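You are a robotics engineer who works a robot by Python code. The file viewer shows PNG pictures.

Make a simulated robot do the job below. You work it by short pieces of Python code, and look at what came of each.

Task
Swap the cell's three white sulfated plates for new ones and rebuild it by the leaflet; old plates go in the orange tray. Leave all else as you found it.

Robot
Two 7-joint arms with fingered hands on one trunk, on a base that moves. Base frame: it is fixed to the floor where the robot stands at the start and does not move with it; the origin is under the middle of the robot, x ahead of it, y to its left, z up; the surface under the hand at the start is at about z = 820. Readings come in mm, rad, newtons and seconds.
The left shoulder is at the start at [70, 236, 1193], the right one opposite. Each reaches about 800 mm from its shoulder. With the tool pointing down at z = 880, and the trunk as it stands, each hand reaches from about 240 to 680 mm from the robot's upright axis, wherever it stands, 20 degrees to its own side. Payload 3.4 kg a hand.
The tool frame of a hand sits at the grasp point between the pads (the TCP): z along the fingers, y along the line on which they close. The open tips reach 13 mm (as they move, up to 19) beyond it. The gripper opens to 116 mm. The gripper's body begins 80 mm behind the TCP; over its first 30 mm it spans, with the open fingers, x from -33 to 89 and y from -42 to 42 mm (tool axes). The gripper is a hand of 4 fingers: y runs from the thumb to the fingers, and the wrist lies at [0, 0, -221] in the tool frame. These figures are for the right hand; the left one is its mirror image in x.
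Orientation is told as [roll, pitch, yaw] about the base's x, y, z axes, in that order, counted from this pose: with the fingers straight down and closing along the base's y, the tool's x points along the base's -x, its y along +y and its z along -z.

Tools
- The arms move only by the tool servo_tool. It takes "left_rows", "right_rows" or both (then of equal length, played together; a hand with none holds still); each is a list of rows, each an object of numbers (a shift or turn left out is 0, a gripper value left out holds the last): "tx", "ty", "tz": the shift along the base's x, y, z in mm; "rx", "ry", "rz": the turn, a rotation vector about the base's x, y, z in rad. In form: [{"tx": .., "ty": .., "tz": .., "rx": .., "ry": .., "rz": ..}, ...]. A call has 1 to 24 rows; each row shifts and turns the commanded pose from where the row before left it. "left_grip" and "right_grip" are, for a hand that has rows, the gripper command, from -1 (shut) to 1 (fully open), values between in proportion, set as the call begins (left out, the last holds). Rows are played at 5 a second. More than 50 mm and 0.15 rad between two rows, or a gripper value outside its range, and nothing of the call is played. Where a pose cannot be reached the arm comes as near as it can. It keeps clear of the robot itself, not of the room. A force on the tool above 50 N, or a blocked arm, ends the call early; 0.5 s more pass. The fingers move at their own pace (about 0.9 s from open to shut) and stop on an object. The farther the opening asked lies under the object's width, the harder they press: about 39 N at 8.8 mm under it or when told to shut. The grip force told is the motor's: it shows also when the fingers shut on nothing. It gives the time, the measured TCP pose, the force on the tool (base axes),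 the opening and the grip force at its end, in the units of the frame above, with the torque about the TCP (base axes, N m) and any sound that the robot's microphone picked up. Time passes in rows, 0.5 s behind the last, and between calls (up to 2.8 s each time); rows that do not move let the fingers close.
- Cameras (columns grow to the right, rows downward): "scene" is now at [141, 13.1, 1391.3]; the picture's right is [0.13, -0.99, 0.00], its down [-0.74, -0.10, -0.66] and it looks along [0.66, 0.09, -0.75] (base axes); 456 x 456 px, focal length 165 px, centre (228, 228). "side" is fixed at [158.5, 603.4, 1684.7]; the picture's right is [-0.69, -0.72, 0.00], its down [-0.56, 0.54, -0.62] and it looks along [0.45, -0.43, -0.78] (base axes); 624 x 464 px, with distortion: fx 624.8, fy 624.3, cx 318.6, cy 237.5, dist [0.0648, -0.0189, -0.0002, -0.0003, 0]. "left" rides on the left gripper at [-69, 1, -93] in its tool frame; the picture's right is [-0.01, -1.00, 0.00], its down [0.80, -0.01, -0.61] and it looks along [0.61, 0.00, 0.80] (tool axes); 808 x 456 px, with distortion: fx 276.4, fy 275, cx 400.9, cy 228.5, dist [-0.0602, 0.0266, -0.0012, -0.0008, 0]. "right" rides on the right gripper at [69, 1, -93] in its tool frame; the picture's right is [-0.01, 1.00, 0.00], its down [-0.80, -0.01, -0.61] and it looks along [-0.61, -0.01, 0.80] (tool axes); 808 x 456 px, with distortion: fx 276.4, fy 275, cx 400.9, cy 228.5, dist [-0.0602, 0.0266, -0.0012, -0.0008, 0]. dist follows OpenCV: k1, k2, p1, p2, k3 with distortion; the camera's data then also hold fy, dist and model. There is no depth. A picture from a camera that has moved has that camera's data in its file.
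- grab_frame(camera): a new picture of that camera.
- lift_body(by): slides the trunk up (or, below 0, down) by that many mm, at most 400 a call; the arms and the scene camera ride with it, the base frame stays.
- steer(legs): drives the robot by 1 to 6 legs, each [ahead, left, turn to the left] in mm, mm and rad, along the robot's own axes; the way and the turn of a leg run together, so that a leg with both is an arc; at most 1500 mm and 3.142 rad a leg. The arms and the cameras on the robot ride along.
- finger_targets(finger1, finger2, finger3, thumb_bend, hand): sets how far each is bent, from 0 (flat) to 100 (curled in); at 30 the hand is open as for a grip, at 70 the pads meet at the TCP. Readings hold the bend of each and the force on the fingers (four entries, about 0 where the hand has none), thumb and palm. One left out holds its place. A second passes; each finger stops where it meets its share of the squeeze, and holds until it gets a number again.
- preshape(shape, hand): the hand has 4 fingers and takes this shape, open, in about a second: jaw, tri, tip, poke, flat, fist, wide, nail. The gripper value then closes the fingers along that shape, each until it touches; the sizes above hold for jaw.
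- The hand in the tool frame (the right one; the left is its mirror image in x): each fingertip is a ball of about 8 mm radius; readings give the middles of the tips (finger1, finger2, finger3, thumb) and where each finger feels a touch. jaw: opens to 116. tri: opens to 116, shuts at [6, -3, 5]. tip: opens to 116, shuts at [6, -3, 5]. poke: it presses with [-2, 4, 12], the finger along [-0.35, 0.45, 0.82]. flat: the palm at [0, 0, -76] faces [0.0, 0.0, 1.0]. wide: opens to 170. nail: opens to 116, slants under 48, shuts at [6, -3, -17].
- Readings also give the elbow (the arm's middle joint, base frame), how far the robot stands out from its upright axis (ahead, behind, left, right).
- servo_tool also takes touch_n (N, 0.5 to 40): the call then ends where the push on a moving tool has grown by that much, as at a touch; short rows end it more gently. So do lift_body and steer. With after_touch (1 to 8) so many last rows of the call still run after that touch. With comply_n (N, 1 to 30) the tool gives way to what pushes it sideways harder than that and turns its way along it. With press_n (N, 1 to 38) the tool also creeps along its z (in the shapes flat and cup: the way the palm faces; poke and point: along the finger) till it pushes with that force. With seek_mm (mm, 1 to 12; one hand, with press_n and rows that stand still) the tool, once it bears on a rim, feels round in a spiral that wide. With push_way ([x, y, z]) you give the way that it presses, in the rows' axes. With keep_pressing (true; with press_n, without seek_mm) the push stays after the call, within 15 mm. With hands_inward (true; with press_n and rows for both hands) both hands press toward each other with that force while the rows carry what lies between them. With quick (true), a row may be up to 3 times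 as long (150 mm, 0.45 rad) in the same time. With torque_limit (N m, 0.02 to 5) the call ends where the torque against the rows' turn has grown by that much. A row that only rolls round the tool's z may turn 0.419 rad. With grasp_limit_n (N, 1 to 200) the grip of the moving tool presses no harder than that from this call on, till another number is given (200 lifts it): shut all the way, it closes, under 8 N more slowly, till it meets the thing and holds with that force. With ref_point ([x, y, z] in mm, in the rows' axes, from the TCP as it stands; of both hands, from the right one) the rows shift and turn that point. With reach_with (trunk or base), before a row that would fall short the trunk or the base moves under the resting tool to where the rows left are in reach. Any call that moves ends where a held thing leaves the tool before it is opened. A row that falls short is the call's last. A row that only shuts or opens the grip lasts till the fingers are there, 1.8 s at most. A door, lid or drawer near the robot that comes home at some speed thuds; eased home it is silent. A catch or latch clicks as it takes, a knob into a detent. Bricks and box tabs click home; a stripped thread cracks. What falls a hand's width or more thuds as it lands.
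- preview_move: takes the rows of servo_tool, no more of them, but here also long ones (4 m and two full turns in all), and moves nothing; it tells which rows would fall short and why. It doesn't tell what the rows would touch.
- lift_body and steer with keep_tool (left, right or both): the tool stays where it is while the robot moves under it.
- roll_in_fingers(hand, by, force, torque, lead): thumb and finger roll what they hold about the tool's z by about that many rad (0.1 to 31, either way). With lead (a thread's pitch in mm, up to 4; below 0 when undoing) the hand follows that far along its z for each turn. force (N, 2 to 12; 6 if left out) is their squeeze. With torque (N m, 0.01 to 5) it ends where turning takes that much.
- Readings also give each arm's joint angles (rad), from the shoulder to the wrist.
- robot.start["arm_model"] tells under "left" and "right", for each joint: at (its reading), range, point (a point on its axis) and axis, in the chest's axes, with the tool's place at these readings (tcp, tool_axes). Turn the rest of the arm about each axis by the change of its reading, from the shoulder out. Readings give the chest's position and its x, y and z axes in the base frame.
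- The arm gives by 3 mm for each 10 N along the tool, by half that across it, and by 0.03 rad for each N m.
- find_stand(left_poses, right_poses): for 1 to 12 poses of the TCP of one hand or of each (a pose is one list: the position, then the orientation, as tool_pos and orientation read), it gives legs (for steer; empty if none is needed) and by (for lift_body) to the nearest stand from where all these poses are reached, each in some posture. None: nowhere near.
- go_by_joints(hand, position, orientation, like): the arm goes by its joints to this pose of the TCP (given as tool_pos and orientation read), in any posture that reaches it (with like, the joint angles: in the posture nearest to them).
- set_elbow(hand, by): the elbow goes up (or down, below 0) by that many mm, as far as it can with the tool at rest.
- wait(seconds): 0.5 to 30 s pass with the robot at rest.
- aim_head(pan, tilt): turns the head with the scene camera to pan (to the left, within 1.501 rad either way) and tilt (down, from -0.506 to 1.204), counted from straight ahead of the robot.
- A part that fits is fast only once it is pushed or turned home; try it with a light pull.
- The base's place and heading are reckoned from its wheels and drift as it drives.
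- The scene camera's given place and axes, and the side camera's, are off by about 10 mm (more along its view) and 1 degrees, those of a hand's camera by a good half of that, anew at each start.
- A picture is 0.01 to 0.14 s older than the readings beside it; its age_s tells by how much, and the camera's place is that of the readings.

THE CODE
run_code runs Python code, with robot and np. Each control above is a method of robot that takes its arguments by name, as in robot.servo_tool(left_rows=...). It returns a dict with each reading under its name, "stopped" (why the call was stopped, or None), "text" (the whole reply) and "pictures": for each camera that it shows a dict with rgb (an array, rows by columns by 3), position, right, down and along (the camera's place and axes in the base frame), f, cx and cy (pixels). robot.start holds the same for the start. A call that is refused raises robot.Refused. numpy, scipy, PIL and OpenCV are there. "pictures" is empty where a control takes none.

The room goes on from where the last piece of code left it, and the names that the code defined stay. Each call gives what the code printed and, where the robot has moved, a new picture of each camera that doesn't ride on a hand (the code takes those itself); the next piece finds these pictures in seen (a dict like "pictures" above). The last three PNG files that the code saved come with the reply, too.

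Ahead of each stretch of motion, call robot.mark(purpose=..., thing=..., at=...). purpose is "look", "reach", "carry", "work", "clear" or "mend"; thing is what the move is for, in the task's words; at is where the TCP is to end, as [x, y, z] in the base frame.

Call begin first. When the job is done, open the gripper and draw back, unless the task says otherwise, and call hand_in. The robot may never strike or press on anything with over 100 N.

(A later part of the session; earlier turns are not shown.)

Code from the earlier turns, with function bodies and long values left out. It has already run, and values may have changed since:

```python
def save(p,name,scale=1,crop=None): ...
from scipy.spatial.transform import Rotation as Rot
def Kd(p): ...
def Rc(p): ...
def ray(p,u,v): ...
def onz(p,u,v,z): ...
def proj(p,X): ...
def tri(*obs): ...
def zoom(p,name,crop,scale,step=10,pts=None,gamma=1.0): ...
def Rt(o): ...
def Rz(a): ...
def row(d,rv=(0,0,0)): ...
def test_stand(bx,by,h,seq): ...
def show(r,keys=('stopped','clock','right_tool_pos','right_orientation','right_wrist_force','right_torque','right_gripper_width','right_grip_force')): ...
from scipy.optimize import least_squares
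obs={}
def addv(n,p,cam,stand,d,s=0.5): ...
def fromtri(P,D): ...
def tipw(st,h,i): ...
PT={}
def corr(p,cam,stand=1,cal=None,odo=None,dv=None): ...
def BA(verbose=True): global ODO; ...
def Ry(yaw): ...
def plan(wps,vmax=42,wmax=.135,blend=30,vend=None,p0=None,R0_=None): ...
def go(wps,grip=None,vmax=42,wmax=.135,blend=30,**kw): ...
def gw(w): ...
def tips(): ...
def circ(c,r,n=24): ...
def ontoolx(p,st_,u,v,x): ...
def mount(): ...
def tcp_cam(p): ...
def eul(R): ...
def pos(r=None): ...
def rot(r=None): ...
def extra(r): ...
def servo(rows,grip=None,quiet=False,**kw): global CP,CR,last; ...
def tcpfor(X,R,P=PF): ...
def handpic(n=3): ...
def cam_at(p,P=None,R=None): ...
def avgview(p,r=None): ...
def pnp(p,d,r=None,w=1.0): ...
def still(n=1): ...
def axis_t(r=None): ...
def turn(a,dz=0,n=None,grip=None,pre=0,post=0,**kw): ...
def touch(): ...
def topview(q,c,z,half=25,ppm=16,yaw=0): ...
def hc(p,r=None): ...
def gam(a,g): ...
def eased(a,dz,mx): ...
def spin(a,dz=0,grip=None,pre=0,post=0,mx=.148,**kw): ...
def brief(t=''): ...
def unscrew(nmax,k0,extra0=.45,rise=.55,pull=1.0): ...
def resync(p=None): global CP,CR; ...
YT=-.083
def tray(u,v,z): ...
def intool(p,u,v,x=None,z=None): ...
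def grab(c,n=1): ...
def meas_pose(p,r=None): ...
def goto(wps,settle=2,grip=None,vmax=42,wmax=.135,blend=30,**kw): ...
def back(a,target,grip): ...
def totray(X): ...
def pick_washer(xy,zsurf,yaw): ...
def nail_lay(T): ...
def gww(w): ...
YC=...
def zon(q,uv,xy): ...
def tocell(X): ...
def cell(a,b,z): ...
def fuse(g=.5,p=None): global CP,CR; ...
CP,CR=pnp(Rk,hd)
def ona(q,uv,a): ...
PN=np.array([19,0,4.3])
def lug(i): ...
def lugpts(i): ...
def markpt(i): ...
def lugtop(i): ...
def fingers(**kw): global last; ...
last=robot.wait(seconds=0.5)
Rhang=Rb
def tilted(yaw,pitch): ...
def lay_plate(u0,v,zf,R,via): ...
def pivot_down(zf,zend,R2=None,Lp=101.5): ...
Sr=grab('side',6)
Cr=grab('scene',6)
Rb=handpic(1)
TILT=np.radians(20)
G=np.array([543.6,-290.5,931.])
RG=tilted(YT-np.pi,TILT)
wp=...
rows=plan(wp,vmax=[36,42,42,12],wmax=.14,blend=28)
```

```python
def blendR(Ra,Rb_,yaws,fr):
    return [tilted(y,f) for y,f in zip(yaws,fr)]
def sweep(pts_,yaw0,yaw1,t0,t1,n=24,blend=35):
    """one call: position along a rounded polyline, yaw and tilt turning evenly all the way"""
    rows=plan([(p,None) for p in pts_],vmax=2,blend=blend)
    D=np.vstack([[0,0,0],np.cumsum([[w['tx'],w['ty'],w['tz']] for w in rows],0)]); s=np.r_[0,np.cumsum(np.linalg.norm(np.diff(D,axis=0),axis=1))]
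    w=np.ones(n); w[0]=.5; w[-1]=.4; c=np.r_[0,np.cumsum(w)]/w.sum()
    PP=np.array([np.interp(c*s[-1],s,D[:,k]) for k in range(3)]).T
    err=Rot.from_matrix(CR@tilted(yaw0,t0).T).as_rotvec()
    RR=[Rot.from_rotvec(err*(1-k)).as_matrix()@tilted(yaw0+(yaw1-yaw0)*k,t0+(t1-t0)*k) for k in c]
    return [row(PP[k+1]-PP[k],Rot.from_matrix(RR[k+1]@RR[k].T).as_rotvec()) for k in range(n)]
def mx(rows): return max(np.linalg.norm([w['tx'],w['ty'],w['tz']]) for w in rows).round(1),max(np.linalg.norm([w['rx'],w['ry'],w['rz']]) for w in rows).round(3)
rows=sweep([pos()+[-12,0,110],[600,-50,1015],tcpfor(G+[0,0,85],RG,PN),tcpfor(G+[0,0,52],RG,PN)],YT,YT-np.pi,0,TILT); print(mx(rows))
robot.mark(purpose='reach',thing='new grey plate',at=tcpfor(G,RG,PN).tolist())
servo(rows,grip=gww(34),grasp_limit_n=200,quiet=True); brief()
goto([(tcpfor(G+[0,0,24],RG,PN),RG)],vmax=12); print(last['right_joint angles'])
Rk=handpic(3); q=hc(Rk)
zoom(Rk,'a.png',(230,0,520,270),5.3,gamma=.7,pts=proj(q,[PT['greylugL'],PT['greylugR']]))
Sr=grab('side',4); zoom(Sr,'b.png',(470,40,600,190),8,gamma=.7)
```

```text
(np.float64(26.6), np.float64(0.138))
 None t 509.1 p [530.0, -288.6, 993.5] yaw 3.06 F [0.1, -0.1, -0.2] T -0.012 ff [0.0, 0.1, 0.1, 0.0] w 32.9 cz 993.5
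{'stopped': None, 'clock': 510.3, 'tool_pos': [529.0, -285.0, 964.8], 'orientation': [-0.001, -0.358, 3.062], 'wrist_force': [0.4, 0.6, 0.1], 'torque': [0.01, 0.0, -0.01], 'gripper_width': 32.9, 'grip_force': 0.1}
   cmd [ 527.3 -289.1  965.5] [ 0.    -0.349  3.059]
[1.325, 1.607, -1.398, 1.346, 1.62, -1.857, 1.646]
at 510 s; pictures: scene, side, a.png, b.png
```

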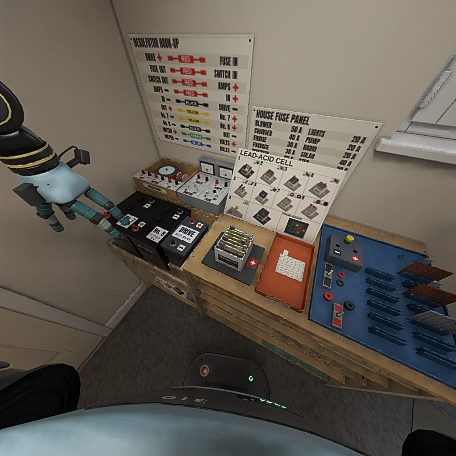

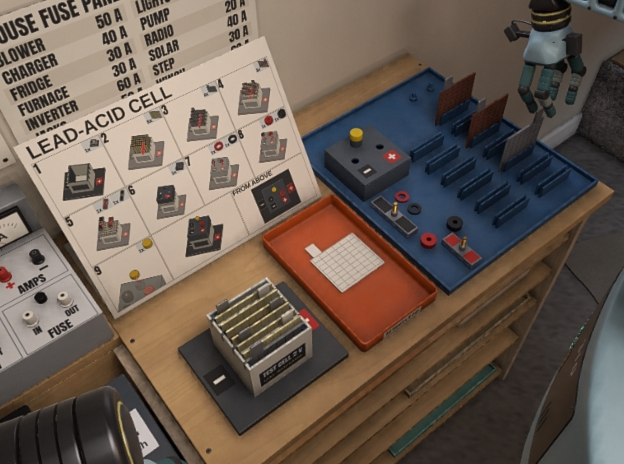

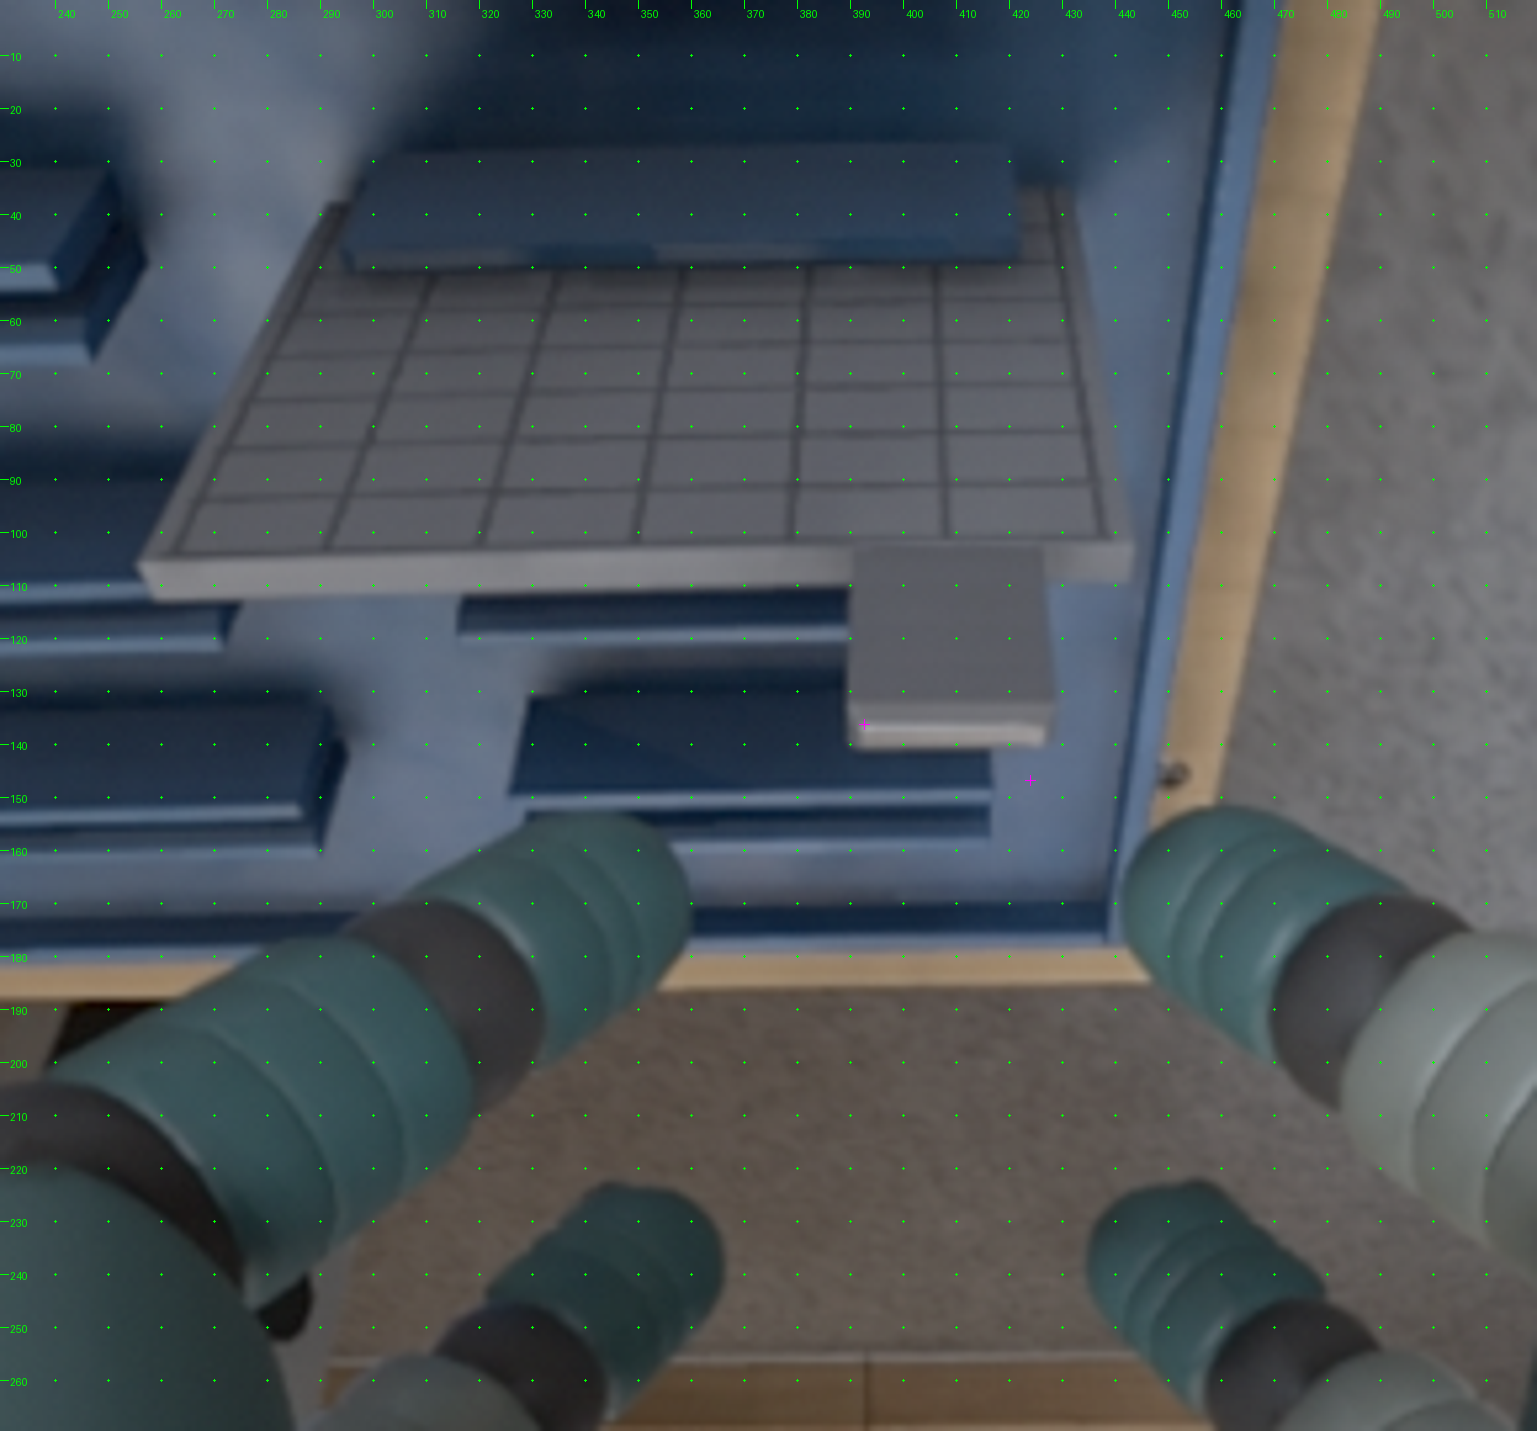

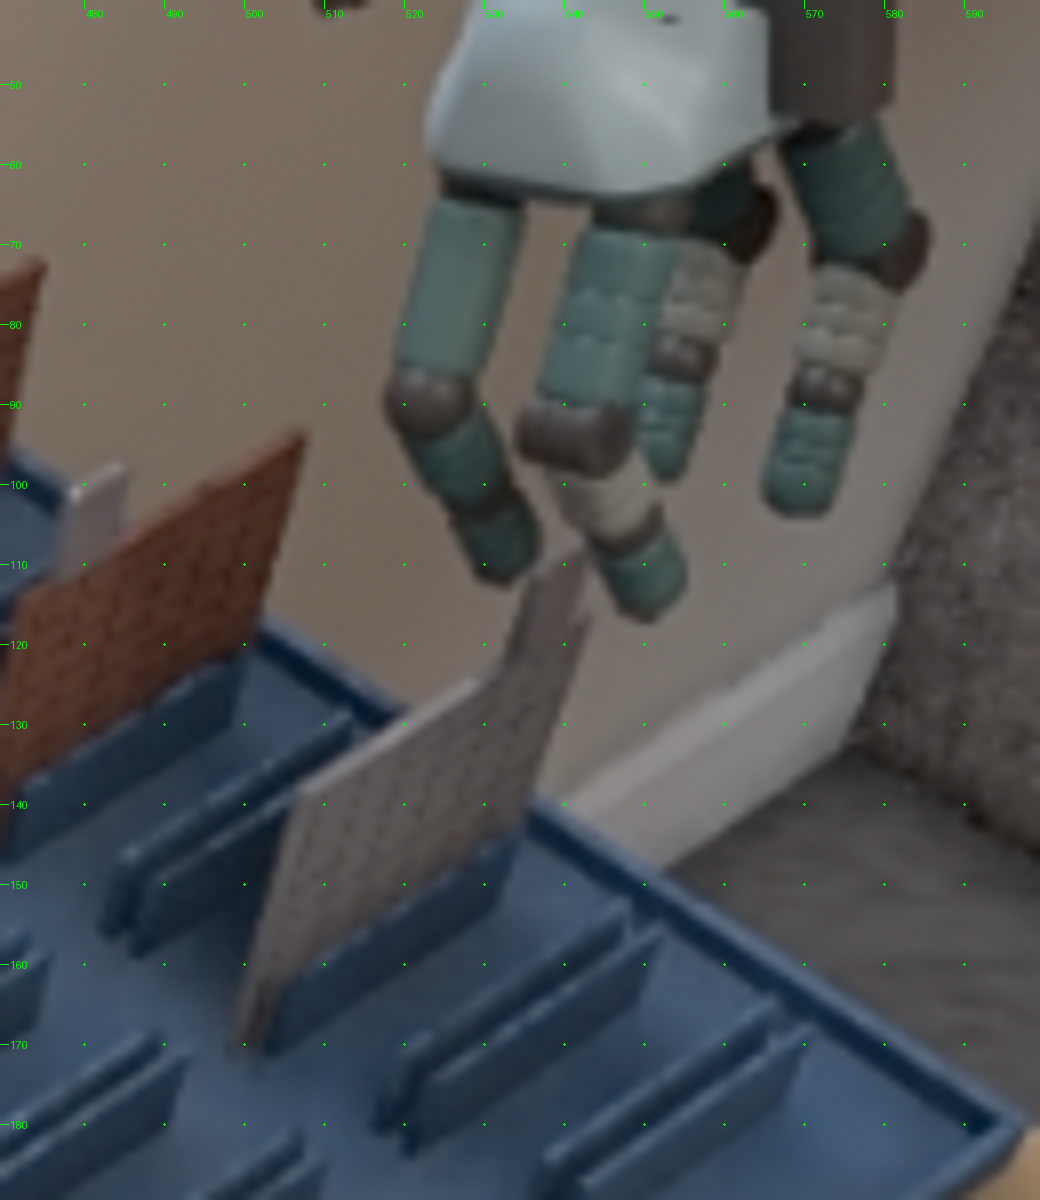

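```python
PW,PH,LH,PTk=94.5,84.,109.,4.5
def plate_model(side,W=None,H=None,L=None):
    W=W or PW;H=H or PH;L=L or LH
    # frame: x away from the camera, y to picture right, z up; origin mid bottom edge, mid thickness
    return {'TL':[-PTk/2,-W/2,H],'TR':[-PTk/2,W/2,H],'BL':[-PTk/2,-W/2,0],'BR':[-PTk/2,W/2,0],'lug':[0,side*30,L]}
def fit_plate(q,d,side,yaw,X0,zs=.7,free=False,pinch=None,lean=.04):
    def un(x): return x[:3],Rz(yaw+x[5])@Rot.from_euler('xy',x[3:5]).as_matrix()
    def f(x):
        t,R=un(x); m=plate_model(side,*(x[6:9] if free else (None,)*3))
        X=np.array([t+R@np.array(m[k]) for k in d]); e=[((proj(q,X)-np.array(list(d.values())))/.5).ravel(),[(x[2]-X0[2])/zs,x[3]/(.004 if pinch is None else .05),x[4]/lean,x[5]/.05]]
        if free: e.append((x[6:9]-[94.5,84,109])/2)
        if pinch is not None: e.append((t+R@np.array([0,side*30,LH-pinch[1]])-pinch[0])/np.array([.7,2,1.2]))
        return np.concatenate(e)
    s=least_squares(f,np.r_[X0,0,0,0,[94.5,84,109] if free else []],x_scale='jac'); t,R=un(s.x)
    print('fit',s.x.round(3),'res',(s.fun[:2*len(d)]*.5).round(1)); return t,R,s.x
P,Q=meas_pose(Rk); q=cam_at(Rk,P,Q); Rg1=Rk
d={'TL':(255.3,105.5),'TR':(443.7,101.5),'BL':(291.5,38),'BR':(432,34.5),'lug':(408.8,136.8)}
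t,R,x=fit_plate(q,d,1,YT-np.pi,np.array([546,-260,827.5]),free=True)
t2,R2_,x2=fit_plate(q,d,1,YT-np.pi,np.array([546,-260,827.5]))
print(t+R@[0,30,x[8]],t2+R2_@[0,30,LH],'tri',tri((q,408.8,136.8),(corr(Sr,'side',None),539.3,109.3)),'pinch now',P+Q@PN)
```

```text
fit [ 544.536 -261.386  827.273    0.      -0.034    0.014   95.816   82.242
  107.301] res [-0.2  0.1 -0.1 -0.1  0.2 -0.1 -0.1  0.1  0.2  0.1]
fit [ 544.696 -261.555  827.476    0.      -0.045    0.014] res [-0.7  0.2 -0.4 -0.1  1.2 -0.3 -0.8 -0.1  0.7  0.1]
[ 546.04406708 -291.52878332  934.52382943] [ 547.49862724 -291.82211222  936.3661526 ] tri (array([ 545.07971203, -291.82052728,  934.01038909]), [0.6, 0.6]) pinch now [ 545.11329157 -287.11281185  953.99054089]
at 510 s; pictures: none, as the robot has not moved
```

```python
PW,PH,LH=95.,82.5,107.5
LT=np.array([545.6,-291.6,934.3])
dd=LT-[0,0,6]-(P+Q@PN); print(dd)
go([(pos()+dd*[1,.8,.5],None),(pos()+dd*[1,.8,1],None)],vmax=9,touch_n=6)
Rk=handpic(3); P,Q=meas_pose(Rk); print('pinch',P+Q@PN)
zoom(Rk,'a.png',(200,0,490,270),5.3,gamma=.7,pts=proj(cam_at(Rk,P,Q),[P+Q@(PN)+[0,0,6],P+Q@PN]))
```

```text
[  0.48670843  -4.48718815 -25.69054089]
{'stopped': None, 'clock': 511.9, 'tool_pos': [528.5, -290.0, 940.9], 'orientation': [-0.001, -0.358, 3.062], 'wrist_force': [-0.3, 0.2, 0.8], 'torque': [-0.03, -0.01, -0.01], 'gripper_width': 32.9, 'grip_force': 0.0}
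   cmd [ 527.8 -292.7  939.8] [ 0.    -0.349  3.059]
pinch [ 544.74457243 -292.77651558  930.16444101]
at 512 s; pictures: scene, side, a.png
```

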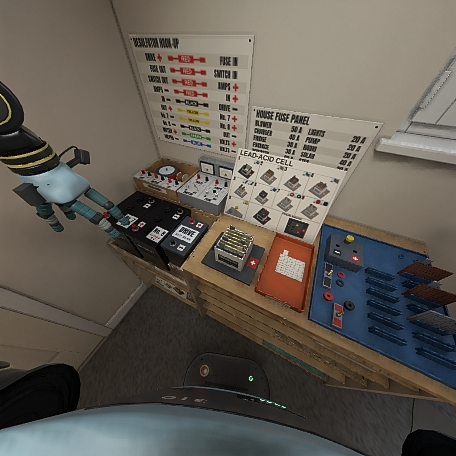

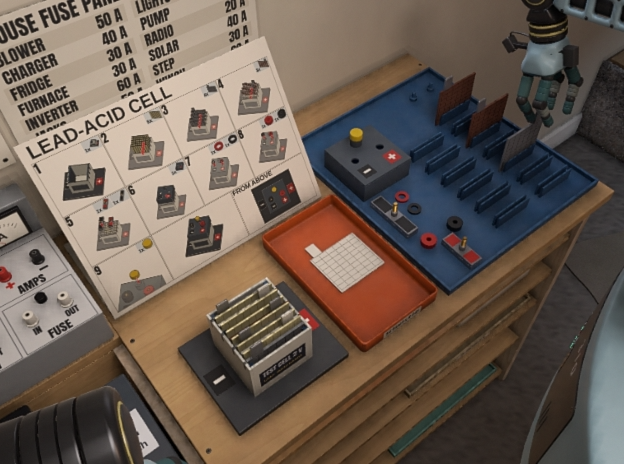

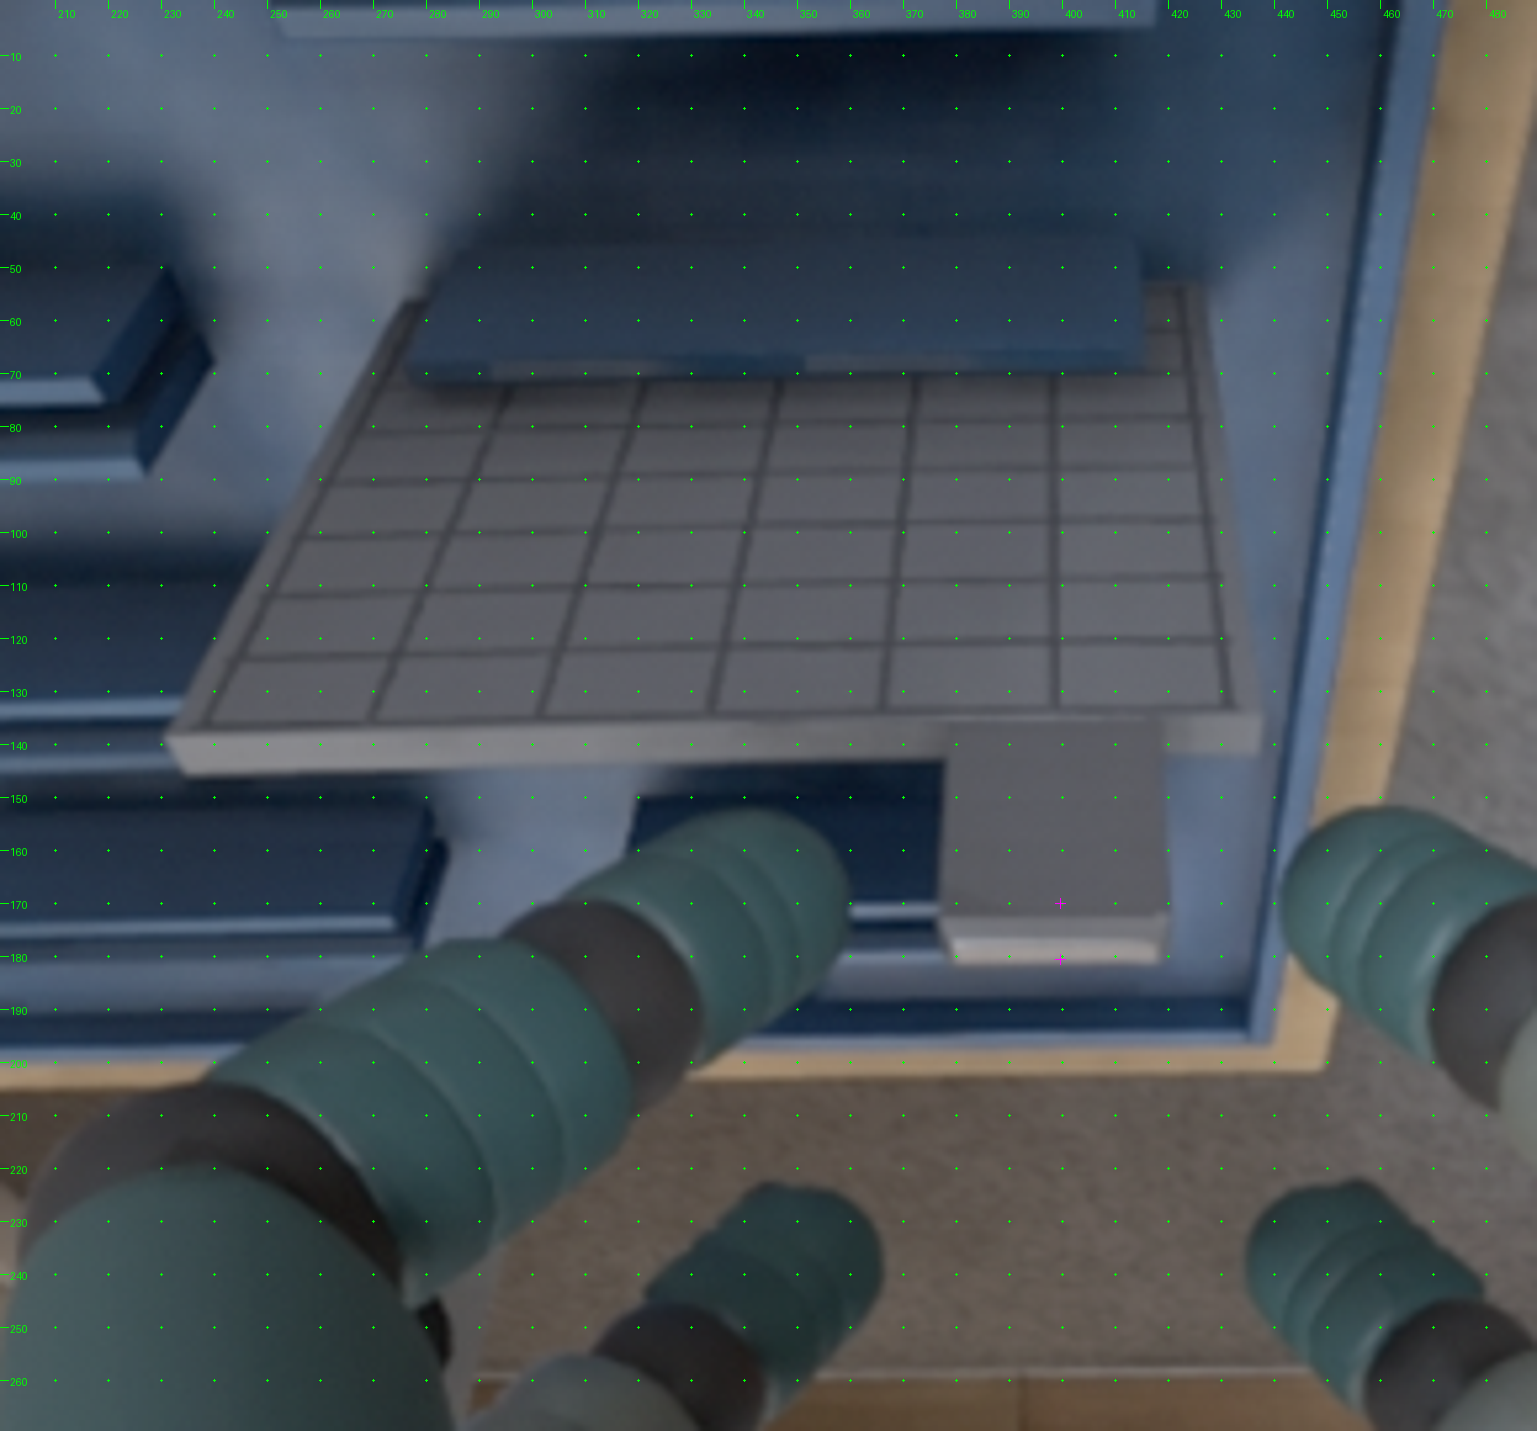

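```python
q=cam_at(Rk,P,Q)
d={'TL':(230.5,138.5),'TR':(437.5,134.3),'BL':(275.5,56.3),'BR':(426.5,52.7),'lug':(398.5,177.7)}
t,R,x=fit_plate(q,d,1,YT-np.pi,np.array([544.6,-261.4,827.5]),zs=1.5)
dd=t+R@[0,30,LH-6]-(P+Q@PN); print(dd)
dd=np.clip(dd,-2,2)*[1,0,1]
servo([row(dd)]+still(1),quiet=True)
servo(still(6),grip=-1,grasp_limit_n=200,quiet=True); brief('pinch'); touch(); tips()
```

```text
fit [ 544.281 -262.098  828.365   -0.002   -0.035    0.012] res [-0.2  0.1 -0.2 -0.1  0.6 -0.2 -0.3 -0.1  0.2  0.2]
[ 0.97597586  0.29458813 -0.4242776 ]
pinch None t 514.7 p [530.2, -291.6, 938.3] yaw 3.062 F [0.1, -0.2, 0.2] T -0.004 ff [36.8, 0.0, 0.0, 0.1] w 11.2 cz 939.4
['right_touch: [[19.5, 10.5, 4.2], -, -, [17.7, -8.2, 3.5]]']
tips [[18.7, 13.6, 4.2], [-19.5, 4.5, 3.5], [-18.2, -4.3, 3.9], [18.0, -13.0, 3.0]] bend [66.0, 72.0, 72.0, 65.0] ff [36.8, 0.0, 0.0, 0.1, 36.8, 0.0]
at 515 s; pictures: scene, side
```

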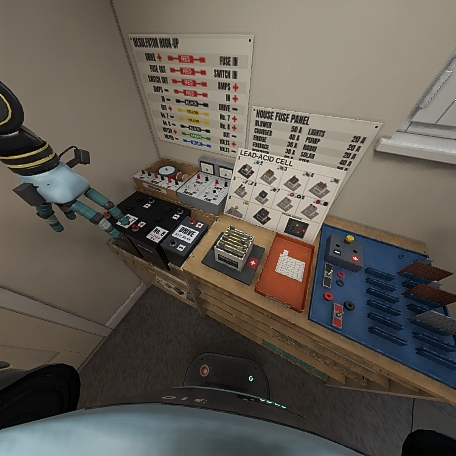

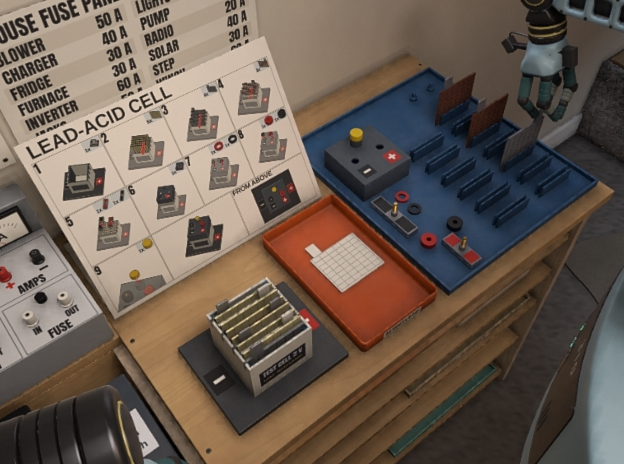

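```python
robot.mark(purpose='carry',thing='new grey plate',at=tcpfor(lug(5),tilted(YC,TILT),PN).tolist())
goto([(pos()+[0,0,48],None)],vmax=13,settle=0); touch()
Rk=handpic(3); Rgh=Rk; zoom(Rk,'a.png',(200,20,490,200),5.3,gamma=.7)
RI=tilted(YC,TILT)
end=tcpfor(lug(5)+[0,0,128],RI,PN)
rows=sweep([[530,-230,1050],[560,100,1085],end+[0,-40,8],end],YT-np.pi,YC,TILT,TILT); print(mx(rows))
print(robot.preview_move(right_rows=rows)['text'])
```

```text
{'stopped': None, 'clock': 516.5, 'tool_pos': [530.4, -291.7, 985.6], 'orientation': [0.001, -0.358, 3.062], 'wrist_force': [-0.7, 0.2, -2.1], 'torque': [-0.07, 0.0, -0.01], 'gripper_width': 11.2, 'grip_force': 39.3}
   cmd [ 528.7 -292.7  987.4] [ 0.    -0.349  3.059]
['right_touch: [[18.7, 10.5, 4.3], -, -, [18.5, -7.8, 3.1]]']
(np.float64(30.8), np.float64(0.137))
right hand would fall short: row 17, 18, 19, 20, 21, 22, 23, 24 (row 17: joint 1, 2 at its end (1 is at the shoulder); short by 22.0 mm and 0.087 rad; another posture of the arm reaches the last pose; with reach_with the robot looks for a place from which the rows are in reach)
right fingertips at the last pose, as now bent (base frame): [[576.0, 400.0, 1071.0], [611.0, 387.0, 1086.0], [610.0, 379.0, 1085.0], [575.0, 373.0, 1073.0]]
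at 517 s; pictures: scene, side, a.png
```

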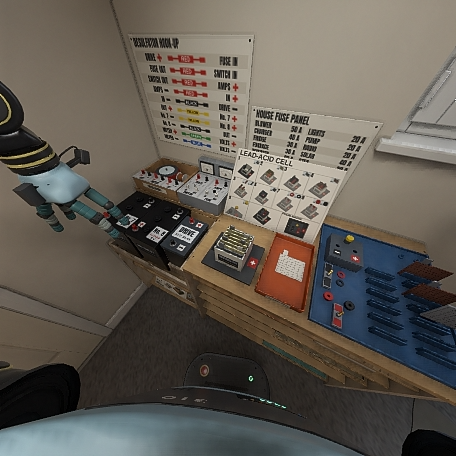

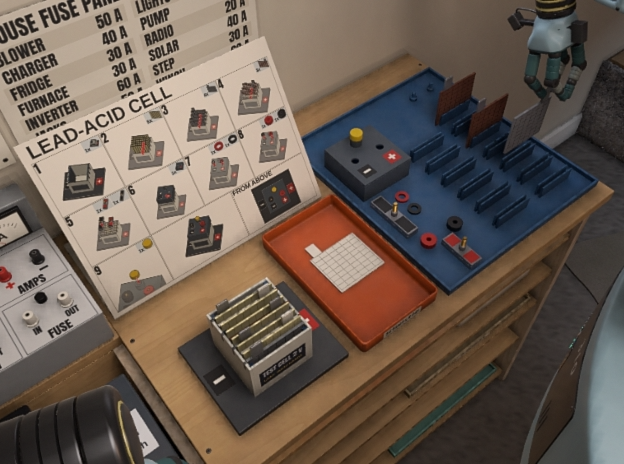

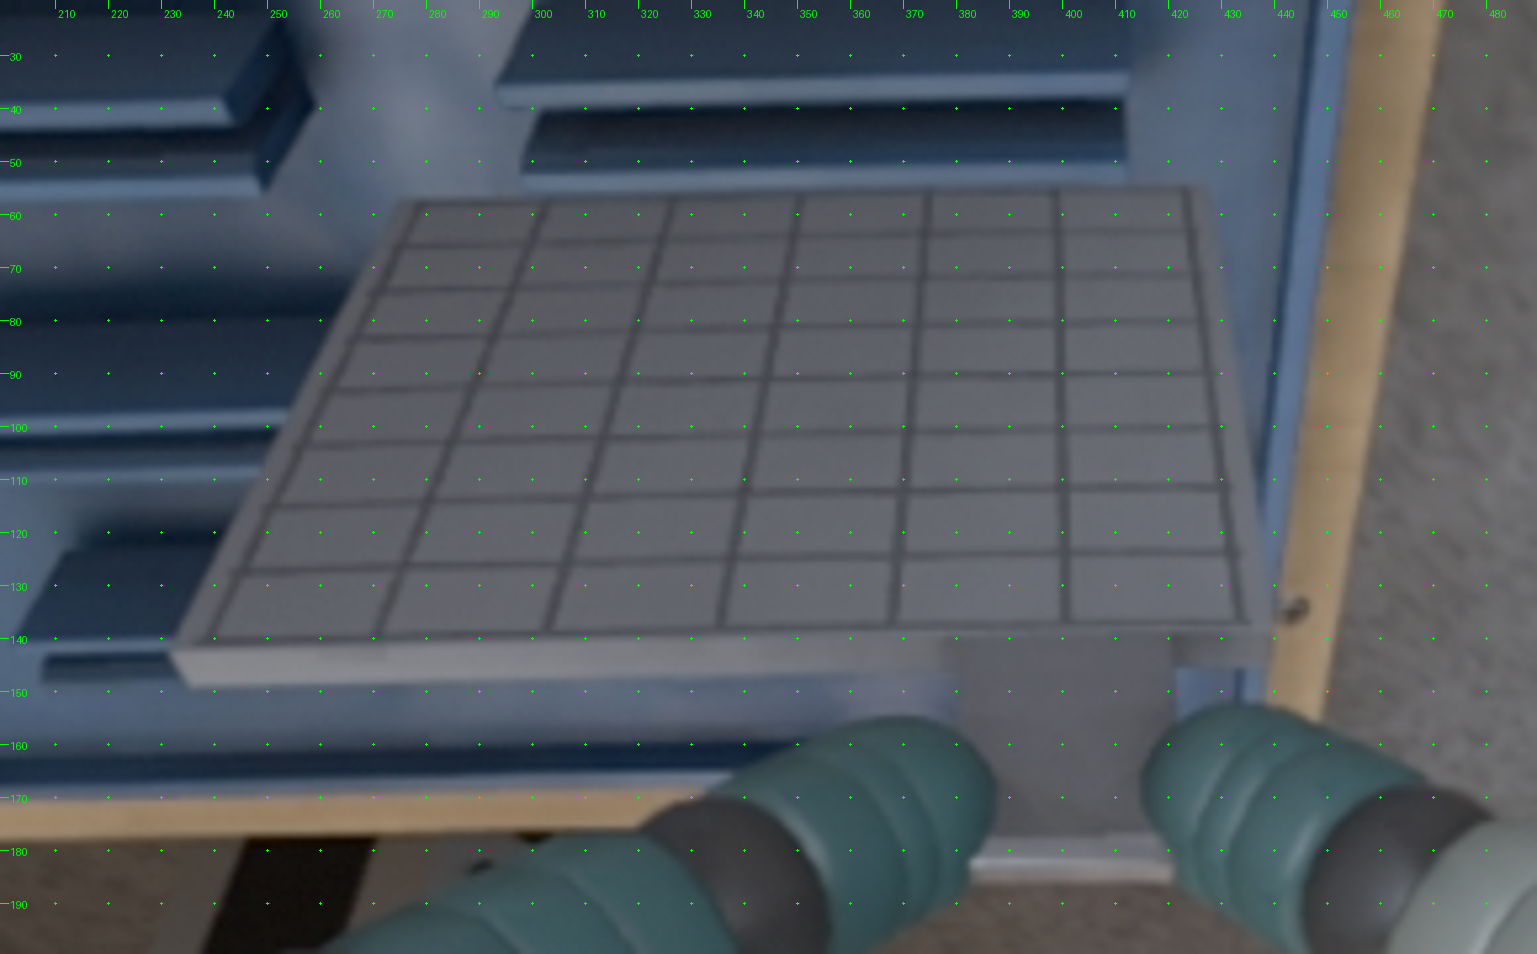

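```python
print(last['right_joint angles'],last['right_elbow'],last['chest position'])
cands={
'low':[[530,-200,1005],[560,120,1015],[585,230,1075],end+[0,-40,4],end],
'lowfar':[[560,-200,1015],[610,100,1020],[600,230,1075],end+[0,-40,4],end],
'lownear':[[510,-200,1000],[520,100,1010],[560,230,1075],end+[0,-40,4],end]}
for k,c in cands.items():
    rows=sweep(c,YT-np.pi,YC,TILT,TILT); print(k,mx(rows),robot.preview_move(right_rows=rows)['text'].split('\n')[0])
```

```text
[1.332, 1.604, -1.342, 1.326, 1.599, -1.918, 1.632] [301.4, -262.2, 1194.3] [89.5, 211.2, 1194.2]
low (np.float64(30.4), np.float64(0.137)) every row is in reach
lowfar (np.float64(30.5), np.float64(0.137)) every row is in reach
lownear (np.float64(30.6), np.float64(0.137)) every row is in reach
at 517 s; pictures: scene, side
```

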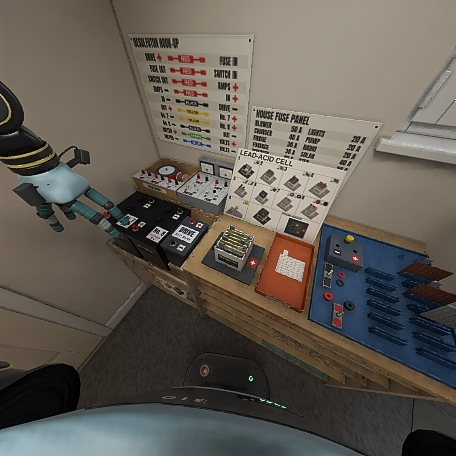

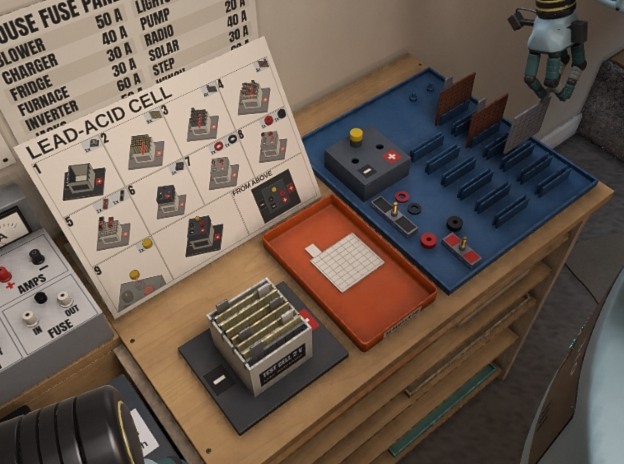

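```python
rows=sweep(cands['low'],YT-np.pi,YC,TILT,TILT)
servo(rows,quiet=True); brief(); print(last['right_joint angles'],last['right_elbow'],last['chest position'])
goto([(pos()+[0,0,-14],None)],vmax=7); touch()
Rk=handpic(4); P,Q=meas_pose(Rk)
zoom(Rk,'a.png',(200,0,490,200),5.3,gamma=.7)
Sb=grab('side',6); zoom(Sb,'b.png',(185,235,325,385),8,gamma=.7)
```

```text
None t 522.6 p [591.4, 385.0, 1078.3] yaw -0.075 F [-0.3, 0.6, -2.4] T 0.009 ff [36.8, 0.0, 0.0, 0.0] w 11.3 cz 1082.0
[1.881, 0.03, -1.663, 1.29, 1.532, -1.573, 0.005] [464.4, 84.2, 1276.8] [90.3, 213.5, 1194.2]
{'stopped': None, 'clock': 523.9, 'tool_pos': [591.2, 385.5, 1066.1], 'orientation': [0.005, -0.358, -0.075], 'wrist_force': [-0.2, 0.1, -2.3], 'torque': [0.05, -0.05, 0.0], 'gripper_width': 11.3, 'grip_force': 39.4}
   cmd [ 590.4  383.1 1068. ] [-0.    -0.349 -0.084]
['right_touch: [[18.4, 9.8, 4.4], -, -, [20.4, -8.1, 3.0]]']
at 524 s; pictures: scene, side, a.png, b.png
```

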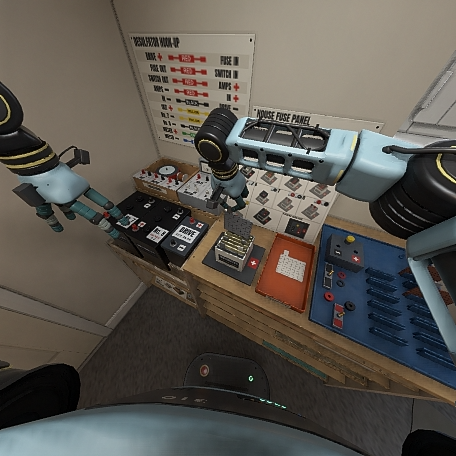

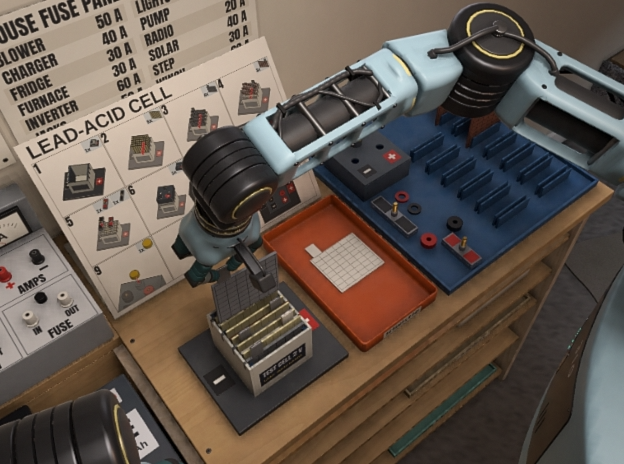

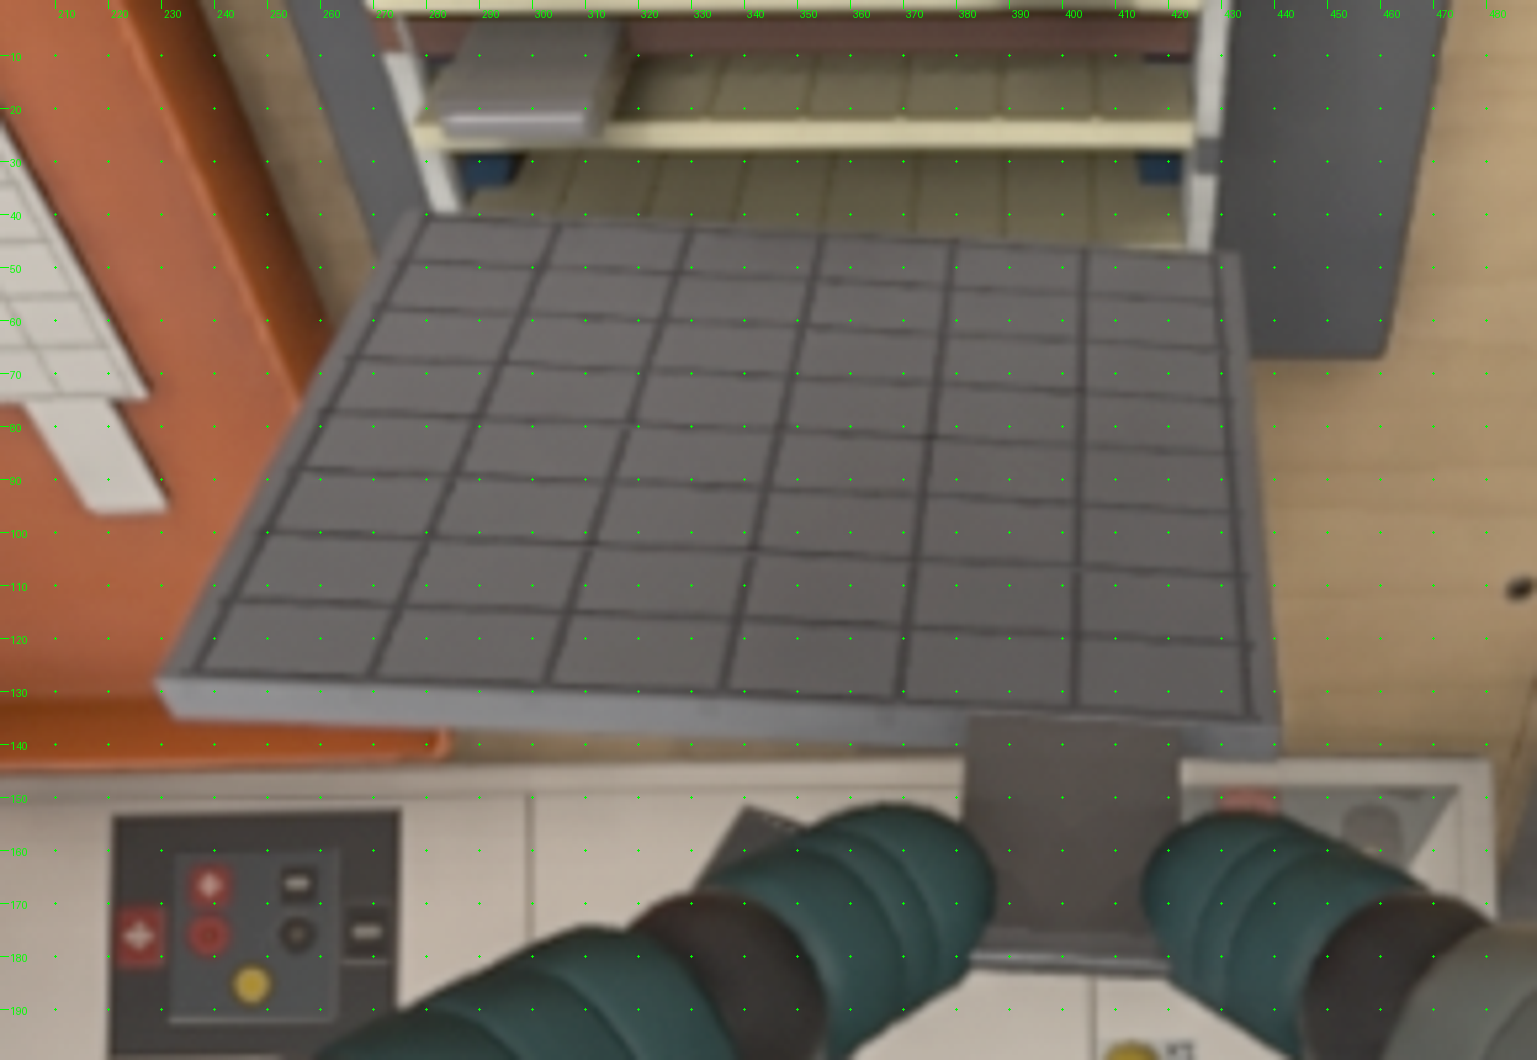

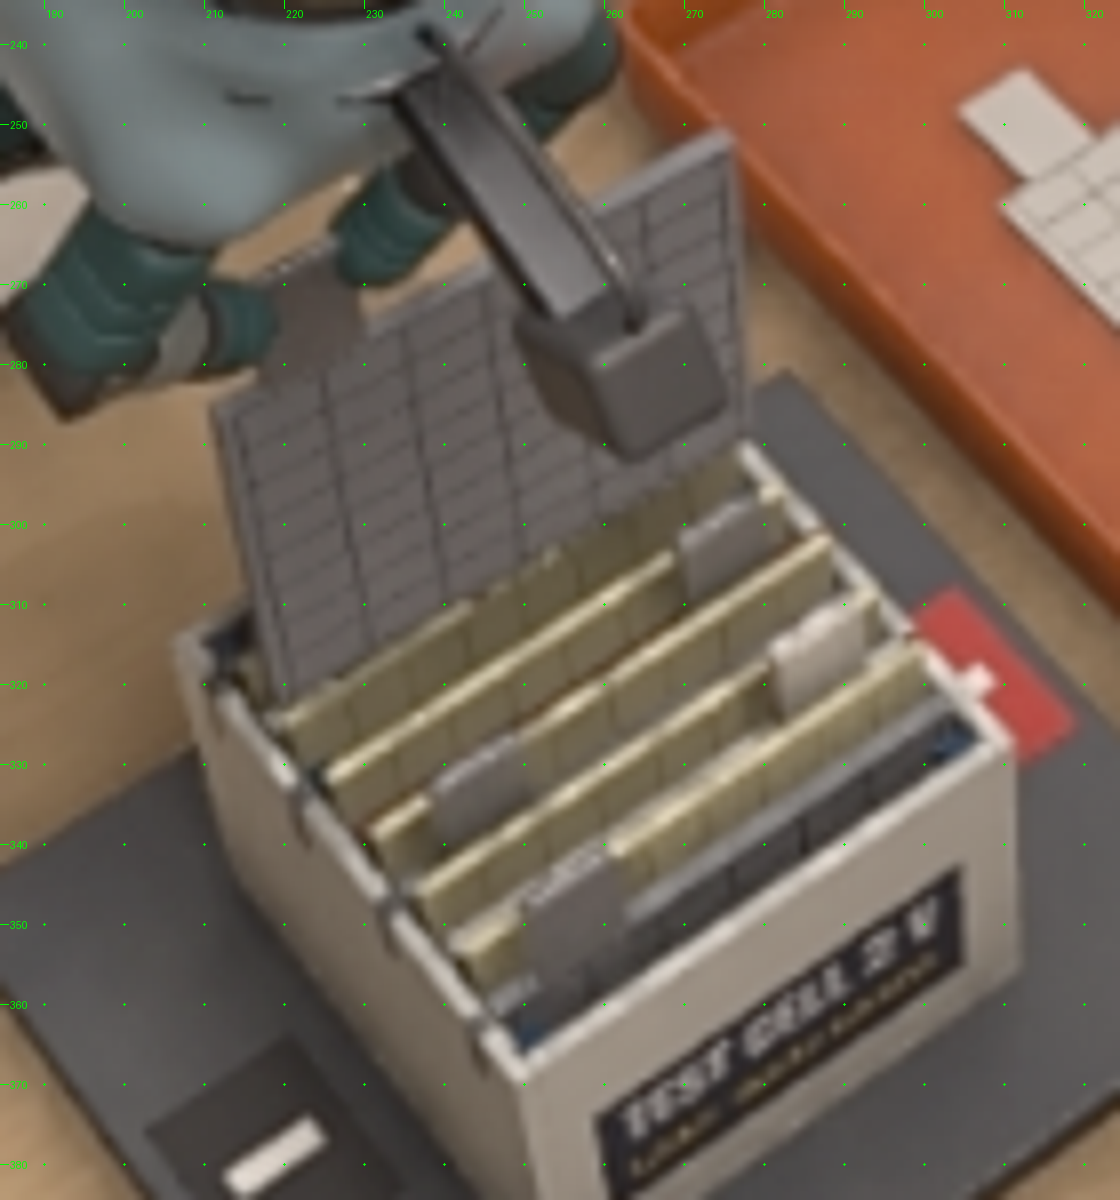

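```python
obs[('S','baseBL')]=(177.7,348,.6)
PT['baseBL']=PT['baseFL']+PT['baseBR']-PT['baseFR']
def sept(a,s): return tuple(cell(a,s*47.5,934))
def plate_in_cell(Rk,feat,d,side,i,Sb=None,sd=None):
    P,Q=pnp(Rk,feat); q=cam_at(Rk,P,Q); pin=P+Q@PN
    t,R,x=fit_plate(q,d,side,YC,np.array(cell((i-4)*13.8,0,pin[2]-101)),zs=5,pinch=(pin,6.8),lean=.1)
    m=plate_model(side); print('bottom mid (cell)',tocell(t).round(1),'slot a',(i-4)*13.8,'roll,lean,yaw',x[3:6].round(3),'lug',tocell(t+R@m['lug']).round(1),'pinch',tocell(pin).round(1))
    if Sb is not None:
        qs=corr(Sb,'side',None); print('side res',{k:(proj(qs,t+R@m[k])[0]-uv).round(1).tolist() for k,uv in sd.items()})
    return P,Q,t,R
feat={markpt(5):(427.2,29),'screwB':(486,110.7),'baseBL':(460.3,67),lugtop(4):(296.5,22.3)}
d={'TL':(228.5,127.3),'TR':(441.5,135.8),'BL':(276.8,39),'BR':(433.3,47),'lug':(402,181.3)}
P,Q,t,R=plate_in_cell(Rk,feat,d,1,5,Sb,{'TR':(211.5,285.5),'TL':(276,251.5),'BR':(220,321.5),'BL':(279,288)})
q=cam_at(Rk,P,Q)
print('sep4',tocell(onz(q,278,24.8,934)).round(1),tocell(onz(q,424.7,24.8,934)).round(1),'inner walls',tocell(onz(q,425,36,922.2)).round(1),tocell(onz(q,285.5,36,922.2)).round(1))
```

```text
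pnp shift [-0.4157 -0.7899 -0.0898 -0.0001 -0.0001  0.0005] res 0.5
fit [569.047 359.004 954.821   0.026   0.015  -0.04 ] res [ 0.1  0.4  0.3  0.9  0.  -0.2 -0.2 -0.1 -0.3 -0.8]
bottom mid (cell) [ 11.    4.2 954.8] slot a 13.8 roll,lean,yaw [ 0.026  0.015 -0.04 ] lug [  13.7   31.3 1063. ] pinch [  14.6   30.5 1056.3]
side res {'TR': [0.9, 1.8], 'TL': [0.5, 0.9], 'BR': [-0.1, 1.6], 'BL': [0.2, 1.1]}
sep4 [  6.8 -47.1 934. ] [  7.   47.6 934. ] inner walls [ 18.4  49.4 922.2] [ 18.2 -48.8 922.2]
at 524 s; pictures: none, as the robot has not moved
```

```python
def square_to(P,Q,t,R,i,zb,b=0.2,g=1.0,vmax=6,**kw):
    dR=Rot.from_rotvec(g*Rot.from_matrix(Rz(YC)@R.T).as_rotvec()).as_matrix()
    tt=cell((i-4)*13.8,b,zb); Pn=tt+dR@(P-t)
    print('shift',(Pn-P).round(1),'turn',Rot.from_matrix(dR).as_rotvec().round(3))
    return goto([(pos()+Pn-P,dR@CR)],vmax=vmax,wmax=.02,**kw)
square_to(P,Q,t,R,5,940); touch()
Rk=handpic(4); zoom(Rk,'a.png',(200,0,490,200),5.3,gamma=.7)
Sb=grab('side',6); zoom(Sb,'b.png',(185,235,325,385),8,gamma=.7)
```

```text
shift [  0.   -0.3 -15.3] turn [-0.027 -0.012  0.04 ]
{'stopped': None, 'clock': 525.4, 'tool_pos': [590.7, 383.4, 1052.1], 'orientation': [-0.03, -0.367, -0.028], 'wrist_force': [-0.1, 1.1, -2.1], 'torque': [0.03, -0.06, -0.01], 'gripper_width': 11.0, 'grip_force': 39.2}
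   cmd [ 590.4  382.8 1052.8] [-0.028 -0.363 -0.034]
['right_touch: [[19.1, 8.7, 2.6], -, -, [17.7, -9.2, 3.5]]']
at 525 s; pictures: scene, side, a.png, b.png
```

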